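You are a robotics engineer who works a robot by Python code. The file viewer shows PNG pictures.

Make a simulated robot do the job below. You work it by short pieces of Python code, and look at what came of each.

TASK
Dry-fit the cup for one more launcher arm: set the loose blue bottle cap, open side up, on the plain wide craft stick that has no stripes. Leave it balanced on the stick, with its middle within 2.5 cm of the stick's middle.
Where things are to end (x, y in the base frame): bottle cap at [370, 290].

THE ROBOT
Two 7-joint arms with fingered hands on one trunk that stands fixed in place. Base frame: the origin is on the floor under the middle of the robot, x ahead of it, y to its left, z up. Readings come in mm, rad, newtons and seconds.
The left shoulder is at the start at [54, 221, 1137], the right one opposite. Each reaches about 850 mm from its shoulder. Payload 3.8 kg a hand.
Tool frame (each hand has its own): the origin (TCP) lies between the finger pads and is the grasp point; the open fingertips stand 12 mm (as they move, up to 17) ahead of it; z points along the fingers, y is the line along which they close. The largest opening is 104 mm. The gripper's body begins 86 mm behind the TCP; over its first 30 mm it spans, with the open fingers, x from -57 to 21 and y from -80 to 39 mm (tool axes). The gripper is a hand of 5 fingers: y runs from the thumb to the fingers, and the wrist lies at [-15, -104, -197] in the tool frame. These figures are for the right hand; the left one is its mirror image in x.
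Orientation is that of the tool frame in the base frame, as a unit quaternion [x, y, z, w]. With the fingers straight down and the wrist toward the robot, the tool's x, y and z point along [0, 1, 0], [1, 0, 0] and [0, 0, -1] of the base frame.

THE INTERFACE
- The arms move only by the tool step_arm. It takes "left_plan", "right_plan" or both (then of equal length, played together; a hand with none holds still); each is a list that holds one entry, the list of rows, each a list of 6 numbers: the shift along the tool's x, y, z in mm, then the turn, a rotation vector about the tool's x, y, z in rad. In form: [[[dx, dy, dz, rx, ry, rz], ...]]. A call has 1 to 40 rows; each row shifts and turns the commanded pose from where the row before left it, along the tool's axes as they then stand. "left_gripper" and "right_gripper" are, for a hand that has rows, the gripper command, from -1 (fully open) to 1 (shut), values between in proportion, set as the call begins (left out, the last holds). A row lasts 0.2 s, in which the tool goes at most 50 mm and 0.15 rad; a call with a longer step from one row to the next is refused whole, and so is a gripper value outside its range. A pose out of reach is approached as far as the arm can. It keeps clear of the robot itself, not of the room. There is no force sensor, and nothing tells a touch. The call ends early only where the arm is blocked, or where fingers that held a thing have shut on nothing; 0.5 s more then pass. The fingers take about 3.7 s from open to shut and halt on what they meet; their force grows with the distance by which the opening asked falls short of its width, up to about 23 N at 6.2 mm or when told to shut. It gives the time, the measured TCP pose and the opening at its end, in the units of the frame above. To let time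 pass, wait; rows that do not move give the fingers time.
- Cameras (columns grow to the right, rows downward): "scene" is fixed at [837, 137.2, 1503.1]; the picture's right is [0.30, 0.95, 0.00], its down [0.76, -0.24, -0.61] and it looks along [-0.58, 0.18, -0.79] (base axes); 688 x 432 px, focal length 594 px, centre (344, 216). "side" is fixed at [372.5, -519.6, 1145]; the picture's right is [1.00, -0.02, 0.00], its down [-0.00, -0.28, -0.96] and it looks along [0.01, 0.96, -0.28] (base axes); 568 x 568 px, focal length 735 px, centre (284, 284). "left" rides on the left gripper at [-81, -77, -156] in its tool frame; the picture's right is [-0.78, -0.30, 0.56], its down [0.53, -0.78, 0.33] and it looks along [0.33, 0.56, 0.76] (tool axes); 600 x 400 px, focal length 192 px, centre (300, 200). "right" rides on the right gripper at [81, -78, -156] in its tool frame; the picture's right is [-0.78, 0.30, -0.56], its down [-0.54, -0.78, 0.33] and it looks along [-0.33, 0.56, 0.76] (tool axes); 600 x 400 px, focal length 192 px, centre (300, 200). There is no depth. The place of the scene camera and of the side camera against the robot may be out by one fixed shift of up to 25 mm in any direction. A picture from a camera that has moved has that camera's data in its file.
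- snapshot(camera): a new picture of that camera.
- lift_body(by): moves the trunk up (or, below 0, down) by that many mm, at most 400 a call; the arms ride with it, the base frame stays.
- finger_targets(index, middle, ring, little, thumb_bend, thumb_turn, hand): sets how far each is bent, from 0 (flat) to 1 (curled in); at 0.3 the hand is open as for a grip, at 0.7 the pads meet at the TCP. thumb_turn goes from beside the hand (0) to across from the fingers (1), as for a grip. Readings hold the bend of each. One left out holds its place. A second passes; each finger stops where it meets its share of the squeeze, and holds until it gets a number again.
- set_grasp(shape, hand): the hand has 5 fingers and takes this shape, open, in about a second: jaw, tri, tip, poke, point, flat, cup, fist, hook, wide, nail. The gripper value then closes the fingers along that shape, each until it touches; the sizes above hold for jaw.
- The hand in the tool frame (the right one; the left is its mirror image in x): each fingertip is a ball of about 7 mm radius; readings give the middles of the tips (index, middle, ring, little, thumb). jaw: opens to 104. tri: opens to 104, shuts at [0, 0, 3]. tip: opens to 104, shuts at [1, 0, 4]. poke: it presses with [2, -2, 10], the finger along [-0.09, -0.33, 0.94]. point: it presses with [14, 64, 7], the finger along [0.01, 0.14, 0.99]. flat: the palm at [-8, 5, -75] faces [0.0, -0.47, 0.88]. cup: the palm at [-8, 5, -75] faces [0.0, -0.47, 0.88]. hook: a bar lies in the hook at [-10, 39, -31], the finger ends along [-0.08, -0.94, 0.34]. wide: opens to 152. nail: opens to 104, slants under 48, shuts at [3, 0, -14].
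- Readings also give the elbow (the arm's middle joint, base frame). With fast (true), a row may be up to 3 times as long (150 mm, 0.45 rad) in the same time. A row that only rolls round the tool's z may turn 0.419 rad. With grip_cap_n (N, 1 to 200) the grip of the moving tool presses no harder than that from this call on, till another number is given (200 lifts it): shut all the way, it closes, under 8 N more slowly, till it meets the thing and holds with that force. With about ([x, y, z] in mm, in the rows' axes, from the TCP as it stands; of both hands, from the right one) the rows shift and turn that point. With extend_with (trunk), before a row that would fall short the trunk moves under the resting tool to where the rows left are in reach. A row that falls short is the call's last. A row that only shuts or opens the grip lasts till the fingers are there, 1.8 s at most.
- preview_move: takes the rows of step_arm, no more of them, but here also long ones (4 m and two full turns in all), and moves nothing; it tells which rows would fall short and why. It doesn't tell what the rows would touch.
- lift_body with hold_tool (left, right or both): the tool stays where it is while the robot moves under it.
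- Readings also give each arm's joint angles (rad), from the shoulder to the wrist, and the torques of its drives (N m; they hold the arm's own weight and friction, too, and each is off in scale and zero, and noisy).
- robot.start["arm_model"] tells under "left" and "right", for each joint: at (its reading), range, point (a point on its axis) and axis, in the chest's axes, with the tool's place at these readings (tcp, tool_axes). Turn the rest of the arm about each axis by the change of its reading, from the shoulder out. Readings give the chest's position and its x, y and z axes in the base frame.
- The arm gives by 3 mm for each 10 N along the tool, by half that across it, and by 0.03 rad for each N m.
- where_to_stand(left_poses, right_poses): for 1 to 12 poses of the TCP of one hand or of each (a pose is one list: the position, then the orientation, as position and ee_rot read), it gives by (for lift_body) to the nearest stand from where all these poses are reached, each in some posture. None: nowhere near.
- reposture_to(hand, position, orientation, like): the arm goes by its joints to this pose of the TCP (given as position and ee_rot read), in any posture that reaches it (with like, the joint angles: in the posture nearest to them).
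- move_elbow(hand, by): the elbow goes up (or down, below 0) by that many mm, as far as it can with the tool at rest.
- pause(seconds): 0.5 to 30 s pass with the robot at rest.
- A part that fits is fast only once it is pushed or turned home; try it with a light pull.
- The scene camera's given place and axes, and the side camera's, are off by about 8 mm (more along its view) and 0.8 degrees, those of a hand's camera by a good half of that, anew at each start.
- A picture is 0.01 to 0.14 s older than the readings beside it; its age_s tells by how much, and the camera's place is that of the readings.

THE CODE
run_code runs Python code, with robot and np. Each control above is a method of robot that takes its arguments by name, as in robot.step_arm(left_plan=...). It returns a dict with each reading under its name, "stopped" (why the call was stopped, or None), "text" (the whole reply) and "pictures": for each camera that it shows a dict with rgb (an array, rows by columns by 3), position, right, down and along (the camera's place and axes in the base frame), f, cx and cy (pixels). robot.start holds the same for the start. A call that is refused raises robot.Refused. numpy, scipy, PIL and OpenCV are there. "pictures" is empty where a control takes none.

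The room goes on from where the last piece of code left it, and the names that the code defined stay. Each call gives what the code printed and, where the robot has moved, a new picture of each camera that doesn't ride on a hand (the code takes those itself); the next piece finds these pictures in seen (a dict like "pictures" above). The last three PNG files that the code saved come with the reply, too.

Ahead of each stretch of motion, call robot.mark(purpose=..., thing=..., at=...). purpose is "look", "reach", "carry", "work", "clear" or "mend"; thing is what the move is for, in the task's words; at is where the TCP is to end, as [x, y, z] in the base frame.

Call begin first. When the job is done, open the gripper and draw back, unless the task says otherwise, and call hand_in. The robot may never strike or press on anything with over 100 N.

Request:
begin()

```text
The code runs in /workdir/runs/start0.
clock: 0.0
left_position: [385.6, 456.0, 1017.3]
left_ee_rot: [0.708, 0.707, 0.0, 0.001]
left_finger_gap: 103.6
left_shape: jaw
left_bend: [0.3, 0.3, 0.3, 0.3, 0.3, 0.97]
left_fingertips: [[-5.8, 58.4, 3.1], [11.2, 58.9, 3.8], [28.4, 59.6, 0.3], [42.3, 57.1, -19.8], [-0.1, -58.9, 2.0]]
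left_joint angles: [0.068, 0.899, 0.813, 2.161, 1.141, -1.801, 0.061]
left_joint torques: [5.42, 10.93, 5.03, 1.87, -0.02, 0.79, 0.03]
left_elbow: [58.8, 463.2, 971.7]
right_position: [558.4, 3.4, 994.4]
right_ee_rot: [0.708, 0.707, 0.0, 0.0]
right_finger_gap: 103.6
right_shape: jaw
right_bend: [0.3, 0.3, 0.3, 0.3, 0.3, 0.97]
right_fingertips: [[6.4, 57.5, 2.8], [-11.1, 59.1, 3.8], [-28.2, 58.7, 0.1], [-43.0, 57.1, -18.2], [0.8, -58.5, 2.2]]
right_joint angles: [1.859, 0.428, -1.567, 1.693, 1.082, -1.428, 1.3]
right_joint torques: [11.52, 0.49, 10.03, -0.83, -0.69, 0.18, 0.09]
right_elbow: [333.4, -315.5, 1171.3]
trunk travel left (down, up): [-216.0, 241.0]
chest position: [15.4, 0.2, 1142.5]
chest axes: [[0.9883, 0.0004, -0.1525], [-0.0004, 1.0, -0.0001], [0.1525, 0.0002, 0.9883]]
at 0 s; pictures: scene, side
```

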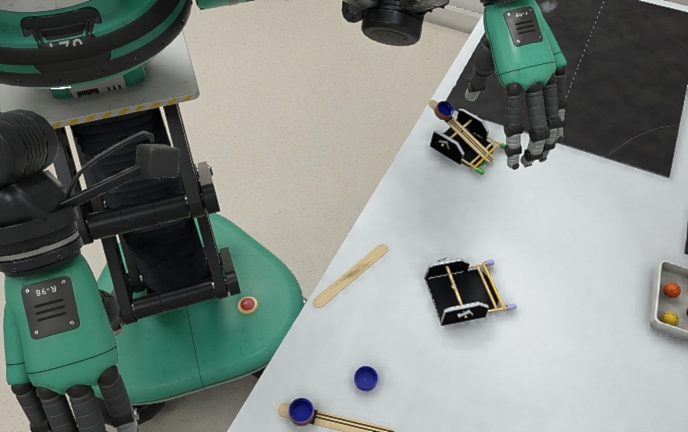

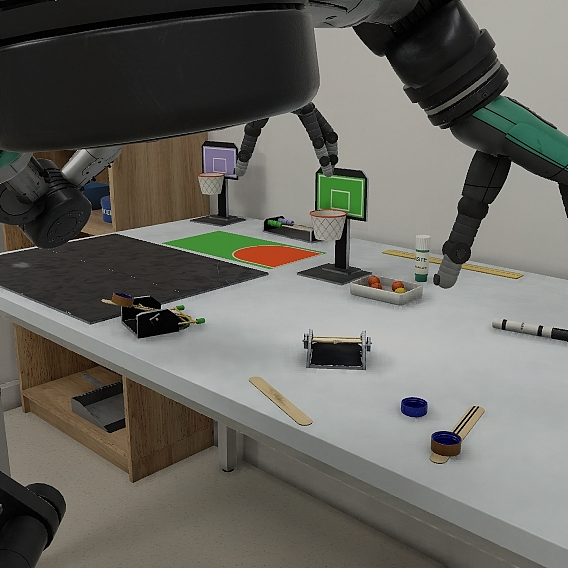

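```python
from PIL import Image
print(robot.start.keys())
P=robot.start['pictures']
for k,v in P.items():
    print(k,{a:b for a,b in v.items() if a!='rgb'})
print(robot.start['arm_model'])
def crop(p,box,s,name):
    im=Image.fromarray(p['rgb']).crop(box)
    im=im.resize((im.width*s,im.height*s),Image.BICUBIC); im.save(name)
crop(P['scene'],(270,230,430,432),5,'a.png')
crop(P['side'],(230,350,510,480),4,'b.png')
r=robot.snapshot(camera='right'); pr=r['pictures']['right']; print({a:b for a,b in pr.items() if a!='rgb'})
crop(pr,(0,0,600,400),2,'c.png')
```

```text
dict_keys(['stopped', 'text', 'clock', 'left_position', 'left_ee_rot', 'left_finger_gap', 'left_shape', 'left_bend', 'left_fingertips', 'left_joint angles', 'left_joint torques', 'left_elbow', 'right_position', 'right_ee_rot', 'right_finger_gap', 'right_shape', 'right_bend', 'right_fingertips', 'right_joint angles', 'right_joint torques', 'right_elbow', 'trunk travel left (down, up)', 'chest position', 'chest axes', 'pictures', 'arm_model'])
scene {'position': array([ 837. ,  137.2, 1503.1]), 'right': array([0.3018, 0.9534, 0.    ]), 'down': array([ 0.7552, -0.239 , -0.6103]), 'along': array([-0.5818,  0.1842, -0.7922]), 'f': 593.5, 'cx': 344.0, 'cy': 216.0, 'age_s': 0.085}
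right {'position': array([ 482.3,   84.9, 1150.2]), 'right': array([ 0.2968, -0.7762,  0.5563]), 'down': array([-0.7762, -0.5354, -0.3329]), 'along': array([ 0.5561, -0.333 , -0.7614]), 'f': 192.2, 'cx': 300.0, 'cy': 200.0, 'age_s': 0.049}
left {'position': array([ 308.1,  374.2, 1172.6]), 'right': array([-0.2957, -0.7767, -0.5561]), 'down': array([-0.7775,  0.5339, -0.3323]), 'along': array([ 0.5549,  0.3341, -0.7618]), 'f': 192.2, 'cx': 300.0, 'cy': 200.0, 'age_s': 0.036}
side {'position': array([ 372.5, -519.6, 1145. ]), 'right': array([ 0.9999, -0.0152,  0.    ]), 'down': array([-0.0042, -0.2779, -0.9606]), 'along': array([ 0.0146,  0.9605, -0.2779]), 'f': 735.3, 'cx': 284.0, 'cy': 284.0, 'age_s': 0.084}
{'left': {'at': [0.06772, 0.89867, 0.81263, 2.16002, 1.14197, -1.80066, 0.06091], 'range': [[-1.15192, 2.96706], [-0.40143, 2.56563], [-2.56563, 2.56563], [0.03491, 2.51327], [-2.86234, 2.86234], [-2.00713, 2.00713], [-3.00197, 3.00197]], 'point': [[39.7, 152.0, 0.2], [39.7, 221.0, 0.2], [43.4, 289.5, -54.2], [71.2, 462.9, -163.0], [136.9, 483.4, -78.4], [251.7, 470.2, 112.4], [291.1, 470.2, 74.0]], 'axis': [[0.0, -1.0, -0.0001], [0.9977, 0.0, 0.0679], [-0.0423, -0.7826, 0.6211], [0.761, -0.428, -0.4875], [-0.5147, 0.0591, -0.8553], [-0.0427, -0.9982, -0.0433], [-0.7165, 0.0004, 0.6976]], 'slides': [False, False, False, False, False, False, False], 'tcp': [385.0, 455.1, -66.7], 'tool_axes': [[0.0002, 1.0, -0.0004], [0.9883, -0.0001, 0.1524], [0.1524, -0.0004, -0.9883]]}, 'right': {'at': [1.85947, 0.42708, -1.56661, 1.69349, 1.08158, -1.4275, 1.30097], 'range': [[-1.15192, 2.96706], [-0.40143, 2.56563], [-2.56563, 2.56563], [0.03491, 2.51327], [-2.86234, 2.86234], [-2.00713, 2.00713], [-3.00197, 3.00197]], 'point': [[39.7, -152.2, 0.2], [39.7, -221.2, 0.2], [116.1, -257.5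, 22.9], [306.2, -315.3, 79.5], [363.3, -224.0, 97.0], [427.1, -11.3, 116.9], [466.5, -11.2, 78.5]], 'axis': [[0.0, -1.0, -0.0001], [0.2849, 0.0001, -0.9586], [0.8724, -0.4143, 0.2593], [-0.2865, -0.0039, 0.9581], [0.2861, 0.954, 0.0894], [0.6724, -0.2664, 0.6906], [0.7165, 0.0003, -0.6976]], 'slides': [False, False, False, False, False, False, False], 'tcp': [560.4, 3.8, -62.1], 'tool_axes': [[-0.0003, 1.0, 0.0001], [0.9883, 0.0002, 0.1524], [0.1524, 0.0002, -0.9883]]}}
{'position': array([ 482.3,   84.9, 1150.2]), 'right': array([ 0.2968, -0.7762,  0.5563]), 'down': array([-0.7762, -0.5354, -0.3329]), 'along': array([ 0.5561, -0.333 , -0.7614]), 'f': 192.2, 'cx': 300.0, 'cy': 200.0, 'age_s': 0.049}
at 0 s; pictures: a.png, b.png, c.png
```

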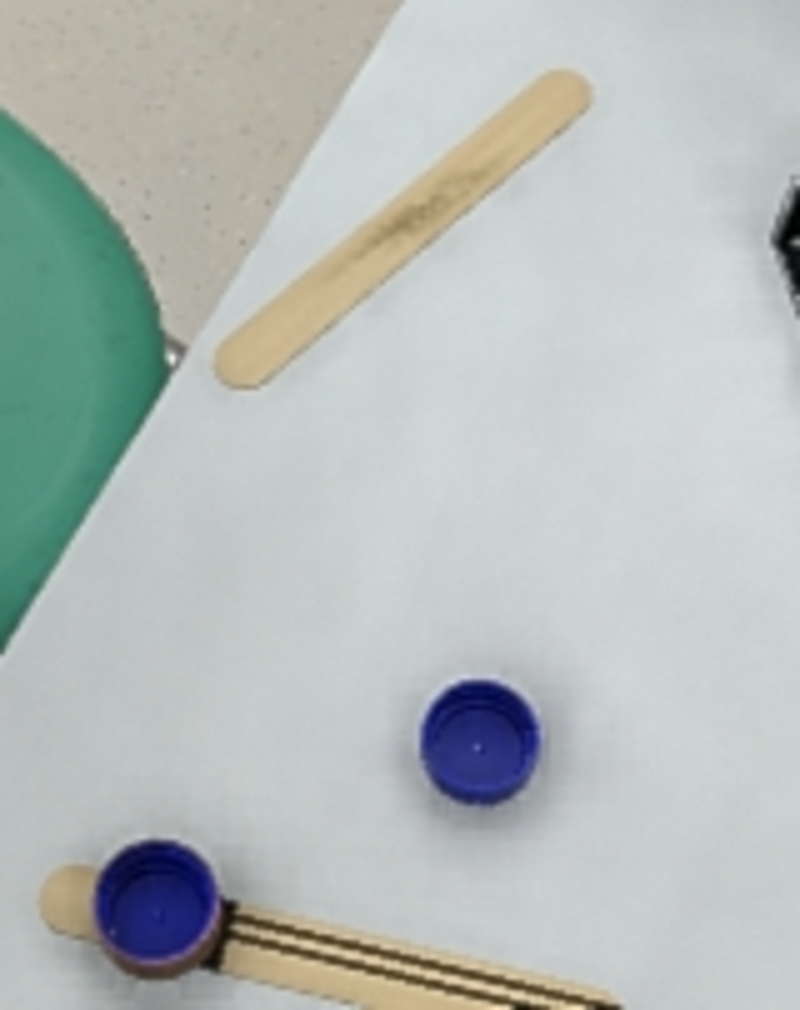

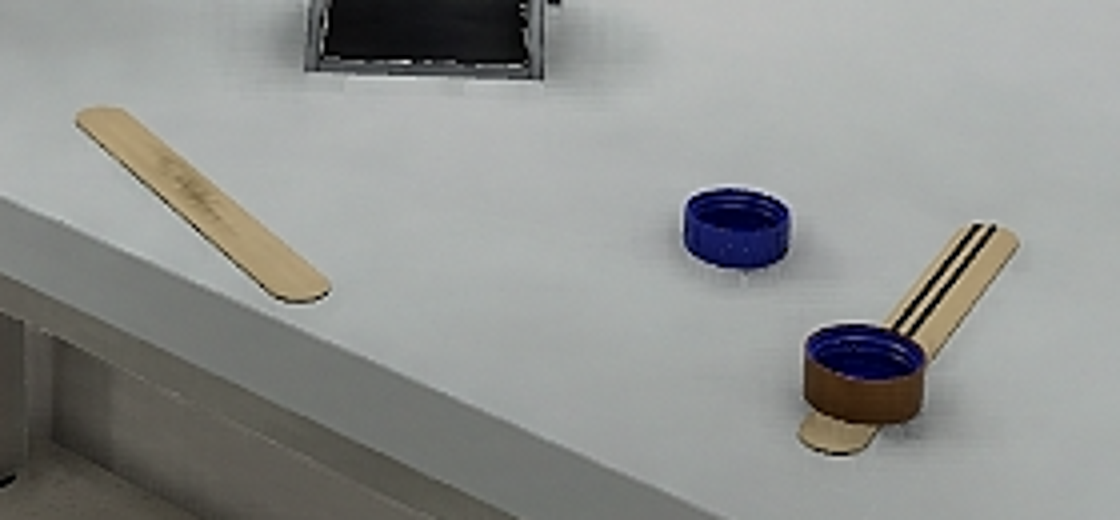

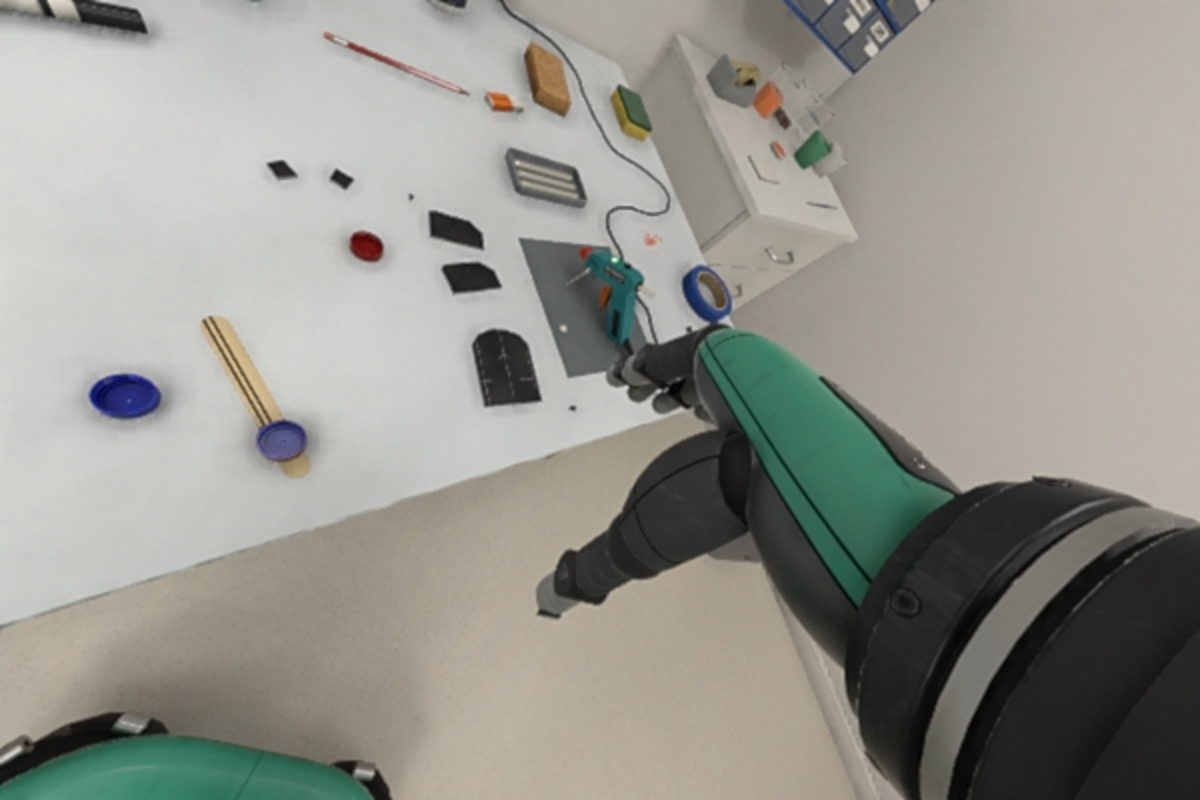

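```python
r=robot.snapshot(camera='left'); pl=r['pictures']['left']
crop(pl,(0,0,600,400),2,'c.png')
def ray(p,u,v):
    d=p['along']+p['right']*(u-p['cx'])/p['f']+p['down']*(v-p['cy'])/p['f']
    return np.array(p['position'],float), d/np.linalg.norm(d)
def tri(rs):
    A=np.zeros((3,3));b=np.zeros(3)
    for o,d in rs:
        M=np.eye(3)-np.outer(d,d);A+=M;b+=M@o
    x=np.linalg.solve(A,b)
    return x,[float(np.linalg.norm(np.cross(x-o,d))) for o,d in rs]
def onz(p,u,v,z):
    o,d=ray(p,u,v);return o+d*(z-o[2])/d[2]
def proj(p,x):
    d=np.array(x,float)-p['position'];return np.array([p['cx']+p['f']*(d@p['right'])/(d@p['along']),p['cy']+p['f']*(d@p['down'])/(d@p['along'])])
np.set_printoptions(precision=2,suppress=True)
S=P['scene'];D=P['side']
sc=lambda x,y:(270+x/5,230+y/5)
sd=lambda x,y:(230+x/4,350+y/4)
print('cap',tri([ray(S,*sc(481,737)),ray(D,*sd(737,209))]))
print('cap',tri([ray(S,*sc(481,737)),ray(pr,62,198)]))
print('cap',tri([ray(D,*sd(737,209)),ray(pr,62,198)]))
print('cap2',tri([ray(S,*sc(157,900)),ray(D,*sd(865,352))]))
print('cap2',tri([ray(S,*sc(157,900)),ray(pr,141,220)]))
print('cap2',tri([ray(D,*sd(865,352)),ray(pr,141,220)]))
print('end1',tri([ray(S,*sc(585,78)),ray(D,*sd(90,108))]))
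print('end2',tri([ray(S,*sc(222,380)),ray(D,*sd(315,300))]))
print('mid',tri([ray(S,*sc(410,220)),ray(D,*sd(190,188))]))
```

```text
cap (array([546.16, 260.54, 769.36]), [11.264014359476338, 11.264014359476437])
cap (array([540.73, 265.14, 730.88]), [3.5226996008584703, 3.5226996008583806])
cap (array([532.47, 245.93, 782.51]), [0.1937514529720059, 0.193751452971709])
cap2 (array([563.  , 169.57, 771.68]), [11.259969736682946, 11.25996973668304])
cap2 (array([559.19, 167.86, 731.91]), [1.4529920450789262, 1.4529920450789744])
cap2 (array([549.39, 158.89, 783.4 ]), [0.005962193930819061, 0.0059621939308364775])
end1 (array([353.11, 359.35, 759.22]), [10.072357234909127, 10.072357234909136])
end2 (array([420.12, 225.19, 758.94]), [10.270039401137023, 10.270039401137035])
mid (array([385.94, 292.35, 761.5 ]), [10.987364092127326, 10.98736409212725])
at 0 s; pictures: c.png
```

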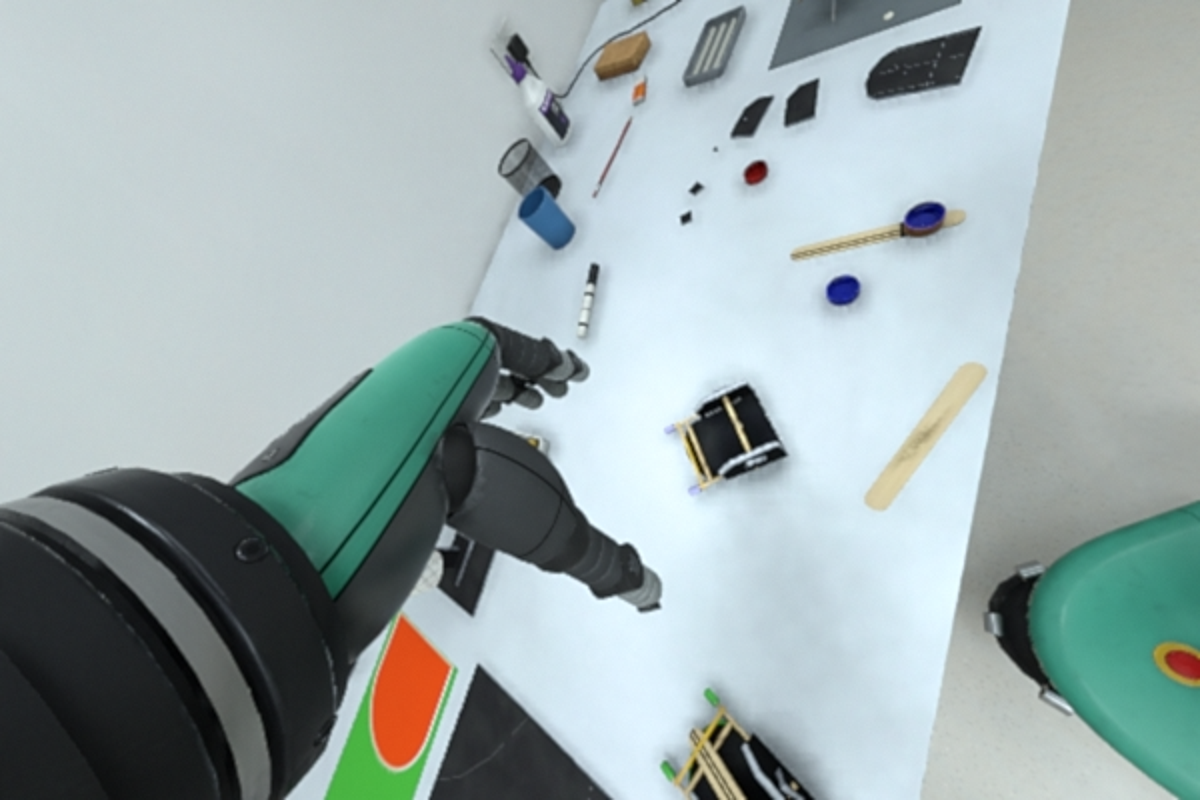

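```python
crop(pl,(360,70,510,270),6,'a.png')
crop(pr,(30,70,230,250),6,'b.png')
print('cap',tri([ray(pl,843/2,289/2),ray(pr,62.5,198)]))
print('cap2',tri([ray(pl,925/2,215/2),ray(pr,141,220)]))
print('red',tri([ray(pl,756/2,172/2),ray(pr,366/2,246/2)]))
print('sq',tri([ray(pl,686/2,218/2),ray(pr,282/2,170/2)]))
print('sq',tri([ray(pl,696/2,188/2),ray(pr,342/2,179/2)]))
```

```text
cap (array([536.5 , 251.19, 774.59]), [3.3853711137889935, 3.3853711137891245])
cap2 (array([552.81, 161.26, 780.99]), [3.400828074693856, 3.400828074694023])
red (array([752.22, 224.25, 776.15]), [3.8518444341125555, 3.8518444341125178])
sq (array([775.1 , 322.06, 770.25]), [4.156723850803553, 4.156723850803473])
sq (array([810.05, 287.07, 771.55]), [4.4171329246520825, 4.417132924652177])
at 0 s; pictures: a.png, b.png
```

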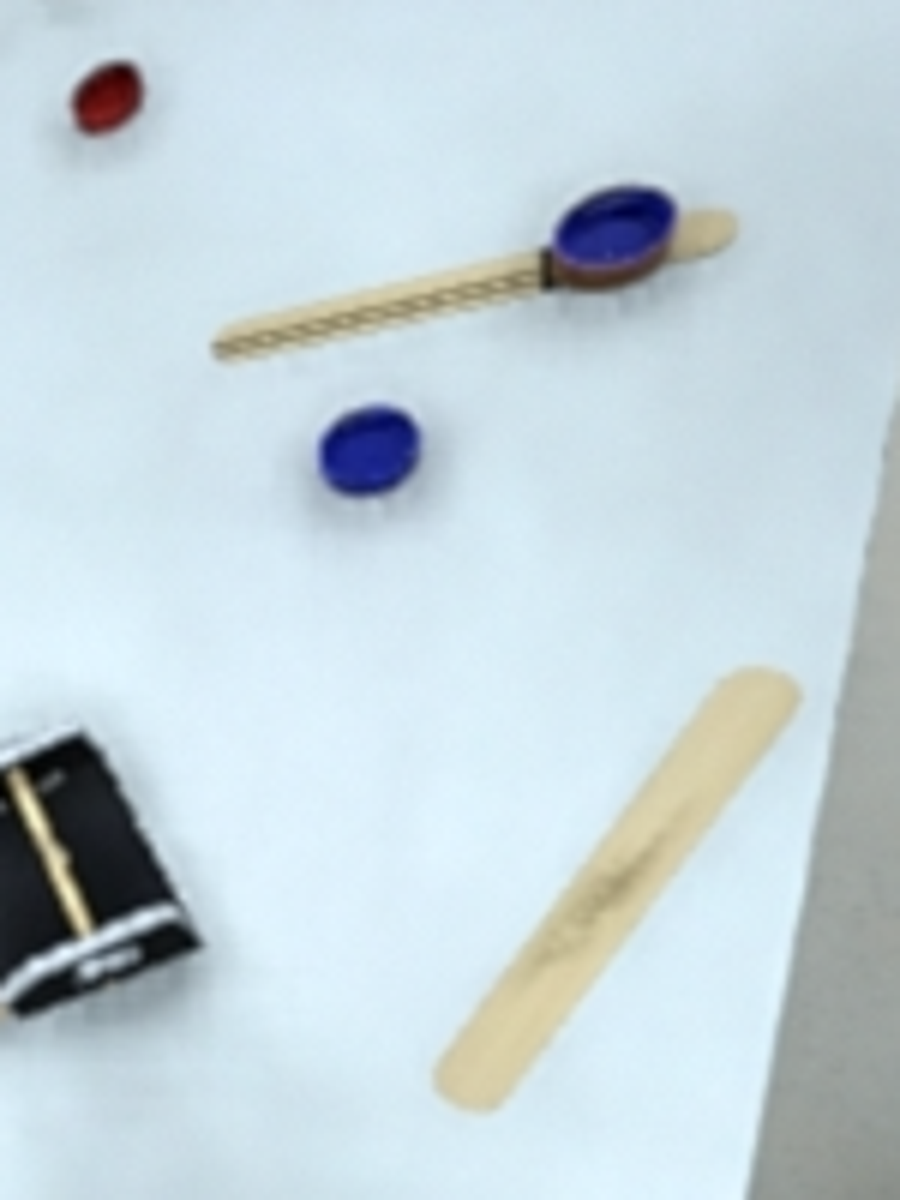

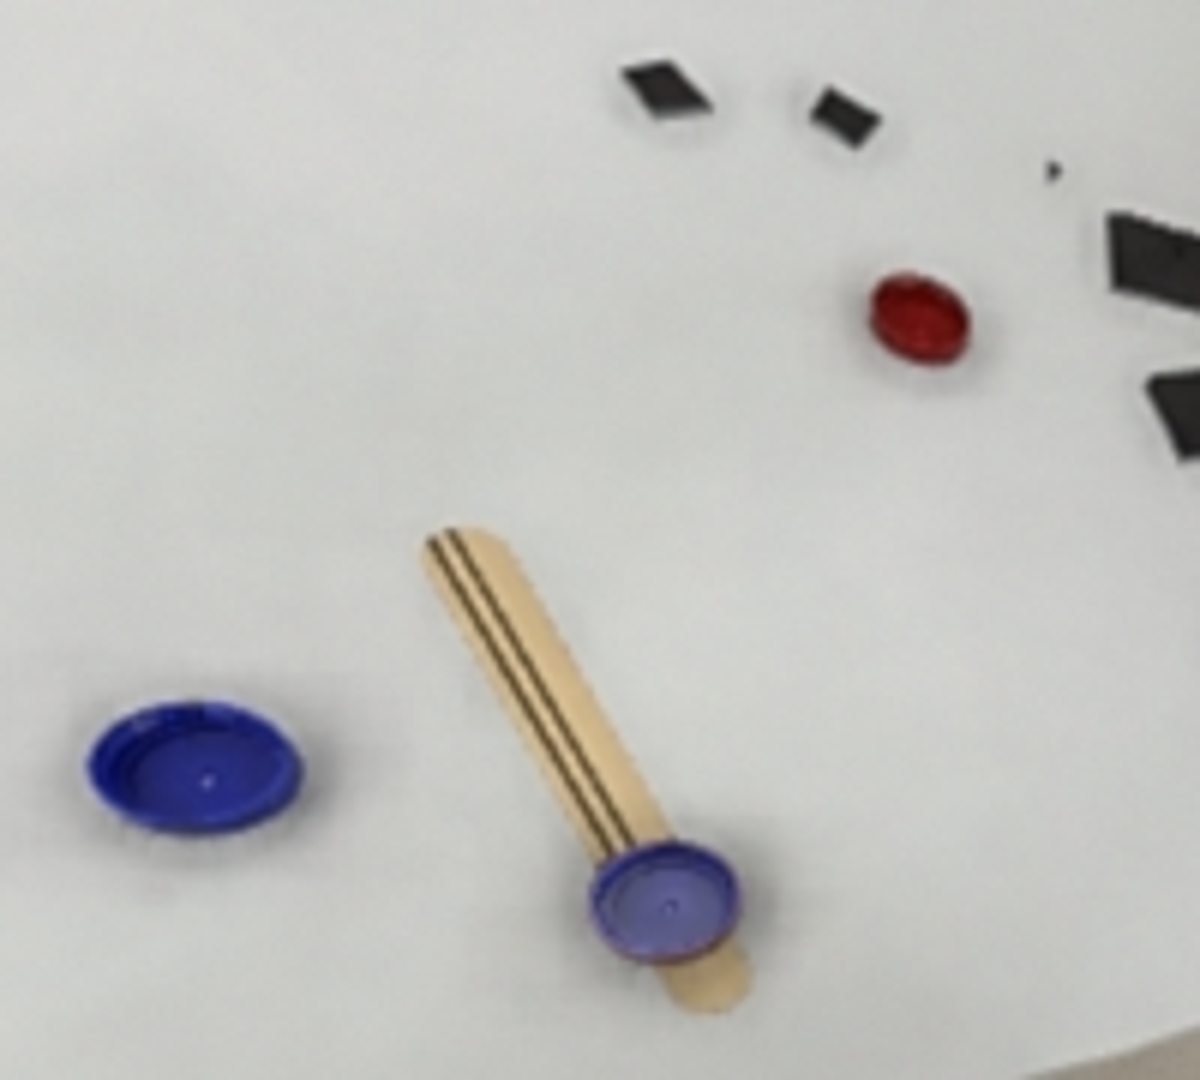

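```python
from scipy.spatial.transform import Rotation as Rot
from PIL import ImageDraw
def pose(r,h):
    return np.array(r[h+'_position'],float),Rot.from_quat(r[h+'_ee_rot']).as_matrix()
def tips(r,h):
    p,R=pose(r,h);return np.array(r[h+'_fingertips'])@R.T+p
def over(p,box,s,name,pts=(),rad=7,polys=()):
    im=Image.fromarray(p['rgb']).crop(box)
    im=im.resize((im.width*s,im.height*s),Image.BICUBIC)
    d=ImageDraw.Draw(im)
    for x in pts:
        u=(proj(p,x)-box[:2])*s
        rr=rad*p['f']/((x-p['position'])@p['along'])*s
        d.ellipse([u[0]-rr,u[1]-rr,u[0]+rr,u[1]+rr],outline='red')
        d.ellipse([u[0]-1,u[1]-1,u[0]+1,u[1]+1],fill='red')
    for pl_ in polys:
        d.line([tuple((proj(p,x)-box[:2])*s) for x in pl_],fill='yellow')
    if name: im.save(name)
    return im
def cat(ims,name):
    W=sum(i.width for i in ims);H=max(i.height for i in ims)
    o=Image.new('RGB',(W,H));x=0
    for i in ims:o.paste(i,(x,0));x+=i.width
    o.save(name)
r0=robot.start
tl=tips(r0,'left');tr=tips(r0,'right')
cat([over(pl,(235,155,345,320),6,None,tl),over(pr,(255,155,365,320),6,None,tr)],'a.png')
cat([over(S,(455,60,575,180),6,None,tl),over(D,(225,110,355,190),6,None,tl)],'b.png')
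cat([over(D,(420,240,490,300),6,None,tr),over(S,(415,245,530,335),6,None),over(D,(295,320,380,380),6,None)],'c.png')
```

```text
at 0 s; pictures: a.png, b.png, c.png
```

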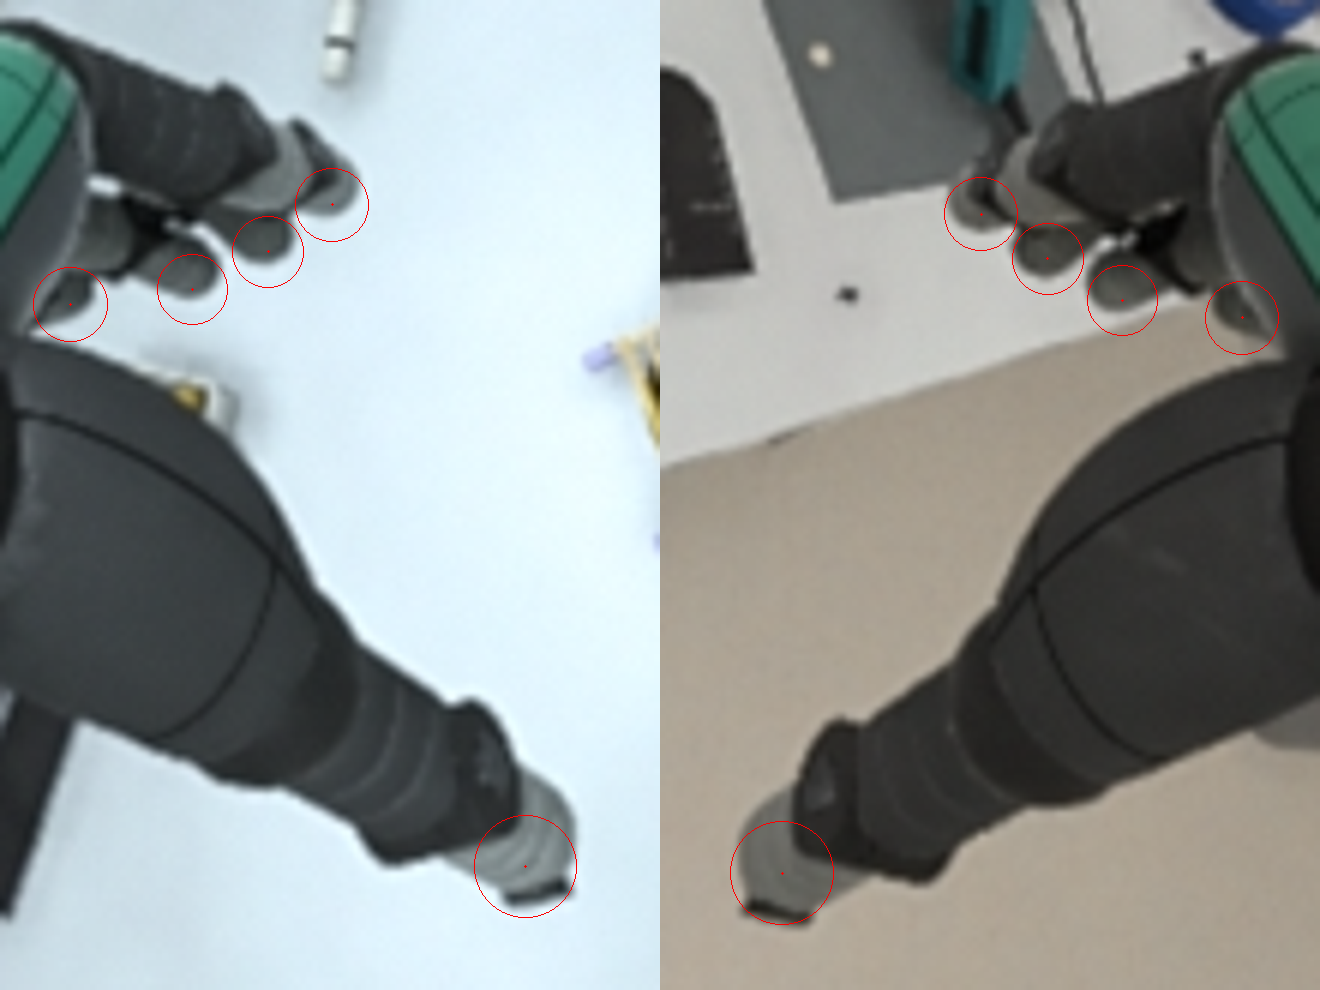

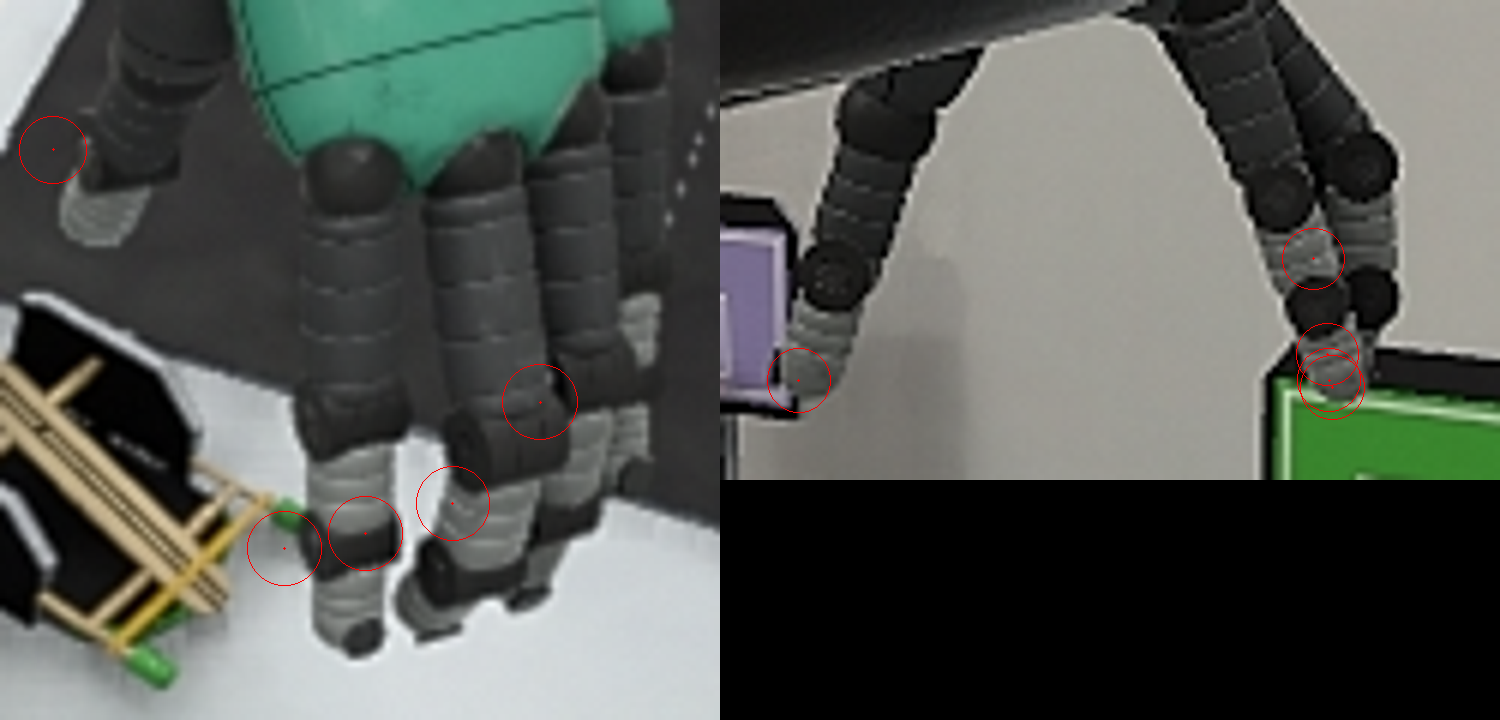

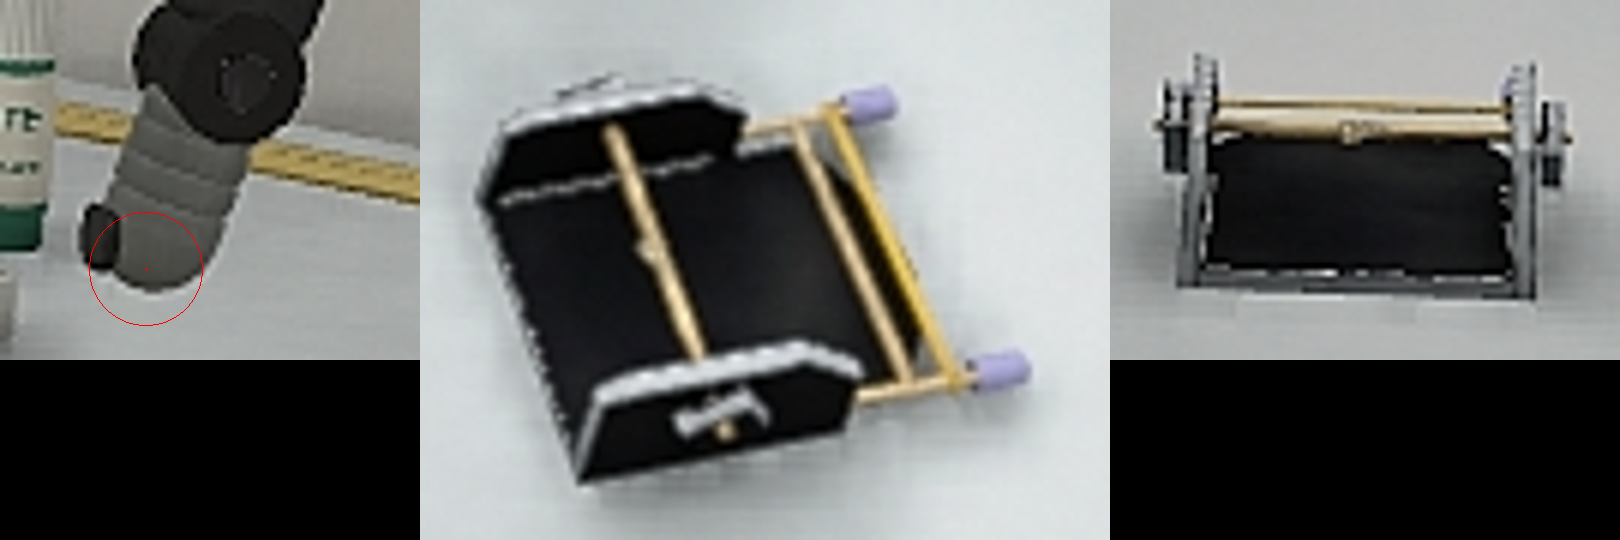

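```python
from scipy.optimize import least_squares
L6=lambda x,y:(360+x/6,70+y/6); R6=lambda x,y:(30+x/6,70+y/6)
o6=lambda ox,oy,x,y:(ox+x/6,oy+y/6)
pics={'S':(S,'S'),'D':(D,'D'),'L0':(pl,'L'),'R0':(pr,'R')}
known=[('L0',o6(235,155,328,184),tl[0],1),('L0',o6(235,155,263,233),tl[1],1),('L0',o6(235,155,187,268),tl[2],1),('L0',o6(235,155,528,850),tl[4],1.5),
('R0',o6(255,155,322,198),tr[0],1),('R0',o6(255,155,387,247),tr[1],1),('R0',o6(255,155,460,281),tr[2],1),('R0',o6(255,155,125,862),tr[4],1.5),
('S',o6(455,60,98,213),tl[4],1.5),('S',o6(455,60,346,622),tl[0],1.5),('S',o6(455,60,430,605),tl[1],1.5),
('D',o6(225,110,90,370),tl[4],1.2),('D',o6(225,110,613,373),tl[0],1.2),('D',o6(420,240,153,243),tr[4],1.8)]
obs={'e1':[('S',sc(585,78)),('L0',L6(455,1105)),('D',sd(90,108))],
'e2':[('S',sc(222,380)),('L0',L6(783,672)),('D',sd(315,300))],
'cap':[('S',sc(481,737)),('D',sd(737,209)),('L0',L6(370,445)),('R0',R6(194,765))],
'dot':[('S',sc(477,747)),('R0',R6(208,781))],
'cap2':[('S',sc(157,900)),('D',sd(865,352)),('L0',L6(615,226)),('R0',R6(665,900))],
's1':[('S',sc(39,897)),('D',sd(828,452)),('L0',L6(740,226)),('R0',R6(722,1010))],
's2':[('D',sd(997,225)),('L0',L6(210,350)),('R0',R6(450,528))],
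'red':[('L0',L6(107,97)),('R0',R6(920,319))],
'q1':[('L0',(343,109)),('R0',R6(666,90))],
'q2':[('L0',(348,94)),('R0',R6(845,118))],
'p1':[('S',o6(415,245,450,104)),('L0',(347,245))],
'p2':[('S',o6(415,245,582,370)),('L0',o6(235,155,599,359))],
'c1':[('S',o6(415,245,160,483)),('D',o6(295,320,423,297))],
'c2':[('D',o6(295,320,70,287)),('L0',L6(203,945))]}
flat={'e1':1.6,'e2':1.6,'s1':1.6,'s2':1.6,'q1':2,'q2':2,'c1':0,'c2':0}
def fix(p,c):
    B=np.array([p['right'],p['down'],p['along']]).T
    B2=B@Rot.from_rotvec(c[3:]).as_matrix()
    q=dict(p);q['position']=p['position']+B@c[:3];q['right'],q['down'],q['along']=B2.T
    return q
cams=['S','D','L','R']
sig={'S':[14]*3+[.01]*3,'D':[14]*3+[.01]*3,'L':[3,3,4]+[.006]*3,'R':[3,3,4]+[.006]*3}
def ba():
    names=list(obs)
    x0=np.r_[np.zeros(24),770,np.concatenate([tri([ray(pics[k][0],*u) for k,u in obs[n]])[0] for n in names])]
    def res(x):
        C={c:x[6*i:6*i+6] for i,c in enumerate(cams)}
        F={k:fix(p,C[c]) for k,(p,c) in pics.items()}
        out=[C[c]/sig[c] for c in cams]
        for k,u,X,s in known: out.append((proj(F[k],X)-u)/s)
        for i,n in enumerate(names):
            X=x[25+3*i:28+3*i]
            for k,u in obs[n]: out.append((proj(F[k],X)-u)/0.5)
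            if n in flat: out.append([(X[2]-x[24]-flat[n])/0.8])
        return np.concatenate(out)
    s=least_squares(res,x0,x_scale='jac',loss='soft_l1')
    cov=np.linalg.inv(s.jac.T@s.jac);sd_=np.sqrt(np.diag(cov))
    C={c:s.x[6*i:6*i+6] for i,c in enumerate(cams)}
    X={n:s.x[25+3*i:28+3*i] for i,n in enumerate(names)}
    print('cost',s.cost,'max',np.abs(s.fun).max(),'table',s.x[24],sd_[24])
    for c in cams: print(c,C[c][:3],np.degrees(C[c][3:]))
    for i,n in enumerate(names): print(n,X[n],sd_[25+3*i:28+3*i])
    return C,X,s.x[24]
C,X,zt=ba()
print('stick mid',(X['e1']+X['e2'])/2,np.linalg.norm(X['e1']-X['e2']))
Sf=fix(S,C['S']);Df=fix(D,C['D']);Lf=fix(pl,C['L'])
print('cap dia',np.linalg.norm(onz(Sf,*sc(421,740),X['cap'][2])-onz(Sf,*sc(541,740),X['cap'][2])),np.linalg.norm(onz(Df,*sd(684,209),X['cap'][2])-onz(Df,*sd(791,209),X['cap'][2])))
```

```text
cost 14.69920695105375 max 3.5973247019487076 table 760.2727076077614 1.9920145249620862
S [-12.32 -14.23  13.21] [0.21 0.31 0.54]
D [ -5.51   0.25 -10.37] [-0.26  0.24  0.11]
L [-1.24  2.01  0.32] [-0.46  0.59  0.14]
R [ 0.66  1.85 -0.23] [-0.07 -0.12  0.52]
e1 [343.44 353.57 761.94] [1.27 1.41 2.01]
e2 [409.07 219.22 761.79] [1.19 1.42 1.98]
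cap [534.65 251.98 772.3 ] [1.29 1.37 1.97]
dot [534.04 251.4  763.64] [1.41 1.48 2.71]
cap2 [550.7  161.44 774.91] [1.3  1.4  1.96]
s1 [535.49 134.49 761.25] [1.32 1.55 2.05]
s2 [614.41 262.82 761.62] [1.7  1.5  2.08]
red [755.24 224.03 767.26] [3.01 1.6  3.06]
q1 [777.96 323.43 762.36] [2.94 1.91 2.14]
q2 [813.61 287.88 762.44] [3.14 1.82 2.16]
p1 [424.97 484.01 771.32] [1.32 1.72 2.5 ]
p2 [500.55 479.81 770.23] [1.31 1.66 2.37]
c1 [493.02 377.92 760.75] [1.32 1.58 2.08]
c2 [415.4  386.45 760.35] [1.25 1.57 2.05]
stick mid [376.25 286.39 761.87] 149.51624399677
cap dia 30.791008488999537 31.267803983705946
at 0 s; pictures: none, as the robot has not moved
```

```python
def Rdown(yaw):
    R0=np.array([[0,1,0],[1,0,0],[0,0,-1]],float).T
    return Rot.from_euler('z',yaw,degrees=True).as_matrix()@R0
def rows_from(p,R,wps):
    rows=[]
    for q,Q in wps:
        q=np.array(q,float)
        rows.append([float(a) for a in np.r_[R.T@(q-p),Rot.from_matrix(R.T@Q).as_rotvec()]]);p,R=q,Q
    return rows
p0,R0=pose(r0,'left')
for ya,yb in [(0,26),(0,0),(-20,-20),(-35,-35),(-64,-64)]:
    wps=[((535,252,840),Rdown(ya)),((535,252,775),Rdown(ya)),((535,252,815),Rdown(ya)),((375,287,815),Rdown(yb)),((375,287,777),Rdown(yb)),((375,287,880),Rdown(yb))]
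    o=robot.preview_move(left_plan=[rows_from(p0,R0,wps)])
    print(ya,yb,o['text'])
```

```text
0 26 left hand would fall short: row 6 (row 6: joint 4 at its end (1 is at the shoulder); short by 53.0 mm and 0.0 rad; the last pose is in reach with the trunk moved by 50.0 mm; with extend_with the robot looks for a place from which the rows are in reach)
left fingertips at the last pose, as now bent (base frame): [[429.0, 306.0, 877.0], [422.0, 322.0, 876.0], [416.0, 338.0, 880.0], [406.0, 350.0, 899.0], [321.0, 260.0, 878.0]]
0 0 left hand would fall short: row 6 (row 6: joint 4 at its end (1 is at the shoulder); short by 35.0 mm and 0.0 rad; the last pose is in reach with the trunk moved by 50.0 mm; with extend_with the robot looks for a place from which the rows are in reach)
left fingertips at the last pose, as now bent (base frame): [[432.0, 280.0, 877.0], [433.0, 297.0, 876.0], [434.0, 314.0, 880.0], [431.0, 329.0, 899.0], [315.0, 286.0, 878.0]]
-20 -20 every row is in reach
left fingertips at the last pose, as now bent (base frame): [[427.0, 261.0, 877.0], [433.0, 277.0, 876.0], [440.0, 292.0, 880.0], [442.0, 307.0, 899.0], [319.0, 306.0, 878.0]]
-35 -35 every row is in reach
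left fingertips at the last pose, as now bent (base frame): [[418.0, 248.0, 877.0], [429.0, 262.0, 876.0], [439.0, 275.0, 880.0], [446.0, 289.0, 899.0], [326.0, 320.0, 878.0]]
-64 -64 every row is in reach
left fingertips at the last pose, as now bent (base frame): [[394.0, 232.0, 877.0], [410.0, 238.0, 876.0], [426.0, 245.0, 880.0], [438.0, 254.0, 899.0], [348.0, 339.0, 878.0]]
at 0 s; pictures: scene, side
```

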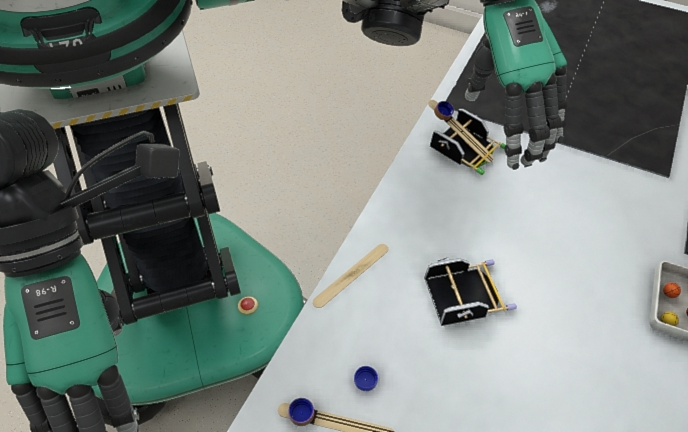

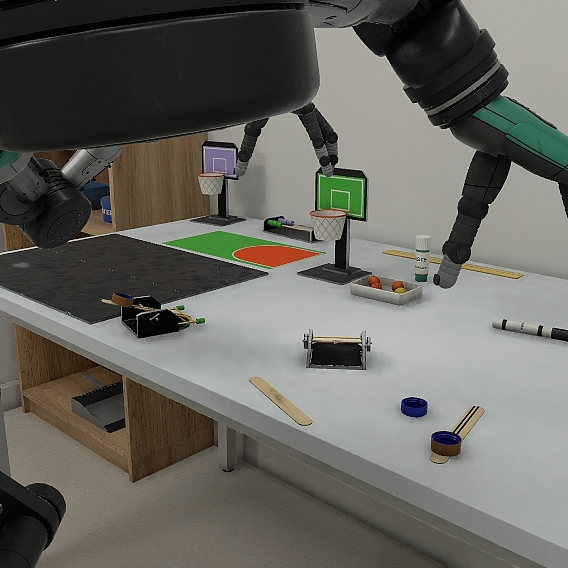

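```python
from scipy.spatial.transform import Slerp
def line(p,R,q,Q,n):
    sl=Slerp([0,1],Rot.from_matrix([R,Q]));out=[]
    for i in range(1,n+1):
        t=i/n;s=t*t*(3-2*t)
        out.append((p+(np.array(q,float)-p)*s,sl(s).as_matrix()))
    return out
YAW=-18;RG=Rdown(YAW)
hover=np.array([534.,252,822])
robot.mark(purpose='reach',thing='loose blue bottle cap',at=[534,252,775])
r=robot.set_grasp(shape='tri',hand='left')
print(r['text'])
p,R=pose(r,'left')
rows=rows_from(p,R,line(p,R,hover,RG,12))
pv=robot.preview_move(left_plan=[rows])['text'];print(pv)
if 'every row is in reach' in pv:
    r1=robot.step_arm(left_plan=[rows],left_gripper=0.04)
    print(r1['text'])
    pl1=robot.snapshot(camera='left')['pictures']['left']
    S1=robot.snapshot(camera='scene')['pictures']['scene'];D1=robot.snapshot(camera='side')['pictures']['side']
    t1=tips(r1,'left');print(t1)
    def circ(c,rad): return [np.array(c)+rad*np.array([np.cos(a),np.sin(a),0]) for a in np.linspace(0,2*np.pi,40)]
    over(fix(pl1,C['L']),(0,0,600,400),2,'a.png')
    over(fix(pl1,C['L']),(250,170,390,290),8,'b.png',t1,polys=[circ(X['cap'],15.3)])
    cat([over(fix(D1,C['D']),(360,300,480,430),6,None,t1,polys=[circ(X['cap'],15.3)]),over(fix(S1,C['S']),(320,300,440,430),6,None,t1,polys=[circ(X['cap'],15.3)])],'c.png')
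```

```text
clock: 0.9
left_position: [385.7, 455.8, 1017.3]
left_ee_rot: [0.708, 0.707, 0.0, 0.001]
left_finger_gap: 102.0
left_shape: tri
left_bend: [0.31, 0.3, 0.93, 0.92, 0.3, 0.97]
left_fingertips: [[-8.6, 57.9, 3.8], [9.1, 59.6, 4.0], [24.4, -7.5, -52.3], [36.5, -8.3, -54.6], [-0.1, -58.9, 2.0]]
left_joint angles: [0.068, 0.899, 0.813, 2.161, 1.141, -1.801, 0.061]
left_joint torques: [5.39, 11.06, 4.89, 1.78, -0.03, 0.8, 0.01]
left_elbow: [58.8, 463.2, 971.7]
right_position: [558.3, 3.2, 994.4]
right_ee_rot: [0.708, 0.707, 0.0, 0.0]
right_finger_gap: 103.6
right_shape: jaw
right_bend: [0.3, 0.3, 0.3, 0.3, 0.3, 0.97]
right_fingertips: [[6.4, 57.5, 2.8], [-11.1, 59.1, 3.8], [-28.2, 58.7, 0.1], [-43.0, 57.1, -18.2], [0.8, -58.5, 2.2]]
right_joint angles: [1.859, 0.428, -1.567, 1.693, 1.082, -1.428, 1.3]
right_joint torques: [11.29, 0.67, 9.93, -0.79, -0.7, 0.15, 0.07]
right_elbow: [333.4, -315.5, 1171.3]
trunk travel left (down, up): [-216.0, 241.0]
chest position: [15.4, 0.2, 1142.5]
chest axes: [[0.9883, 0.0, -0.1525], [0.0, 1.0, -0.0001], [0.1525, 0.0001, 0.9883]]
every row is in reach
left fingertips at the last pose, as now bent (base frame): [[585.0, 225.0, 819.0], [592.0, 242.0, 818.0], [533.0, 278.0, 874.0], [537.0, 289.0, 877.0], [477.0, 270.0, 820.0]]
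clock: 3.8
left_position: [533.7, 251.1, 820.9]
left_ee_rot: [0.808, 0.59, -0.002, -0.001]
left_finger_gap: 48.6
left_shape: tri
left_bend: [0.51, 0.51, 0.95, 0.96, 0.52, 1.0]
left_fingertips: [[-8.8, 31.8, 4.0], [8.5, 32.4, 4.2], [25.2, -6.8, -54.5], [37.0, -8.0, -61.5], [1.2, -33.1, 2.2]]
left_joint angles: [0.449, 0.764, -0.291, 1.899, 0.761, -1.25, 0.148]
left_joint torques: [10.27, 6.34, 6.56, 4.14, 0.0, 0.83, -0.03]
left_elbow: [147.6, 415.6, 938.5]
right_position: [558.5, 3.6, 994.1]
right_ee_rot: [0.708, 0.707, 0.0, 0.0]
right_finger_gap: 103.6
right_shape: jaw
right_bend: [0.3, 0.3, 0.3, 0.3, 0.3, 0.97]
right_fingertips: [[6.4, 57.5, 2.8], [-11.1, 59.1, 3.8], [-28.2, 58.7, 0.1], [-43.0, 57.1, -18.2], [0.8, -58.5, 2.2]]
right_joint angles: [1.859, 0.426, -1.567, 1.691, 1.08, -1.428, 1.3]
right_joint torques: [11.45, 0.81, 10.15, -0.84, -0.72, 0.17, 0.07]
right_elbow: [333.4, -315.5, 1171.3]
left joints allow a turn about the tool's z of: [3.142, -2.269]
trunk travel left (down, up): [-216.0, 241.0]
chest position: [15.3, 0.2, 1142.5]
chest axes: [[0.9883, 0.0, -0.1524], [0.0, 1.0, -0.0001], [0.1524, 0.0001, 0.9883]]
[[561.29 233.03 816.79]
 [567.13 249.33 816.55]
 [535.14 277.21 875.37]
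 [537.62 288.82 882.36]
 [502.53 262.32 818.83]]
at 4 s; pictures: scene, side, a.png, b.png, c.png
```

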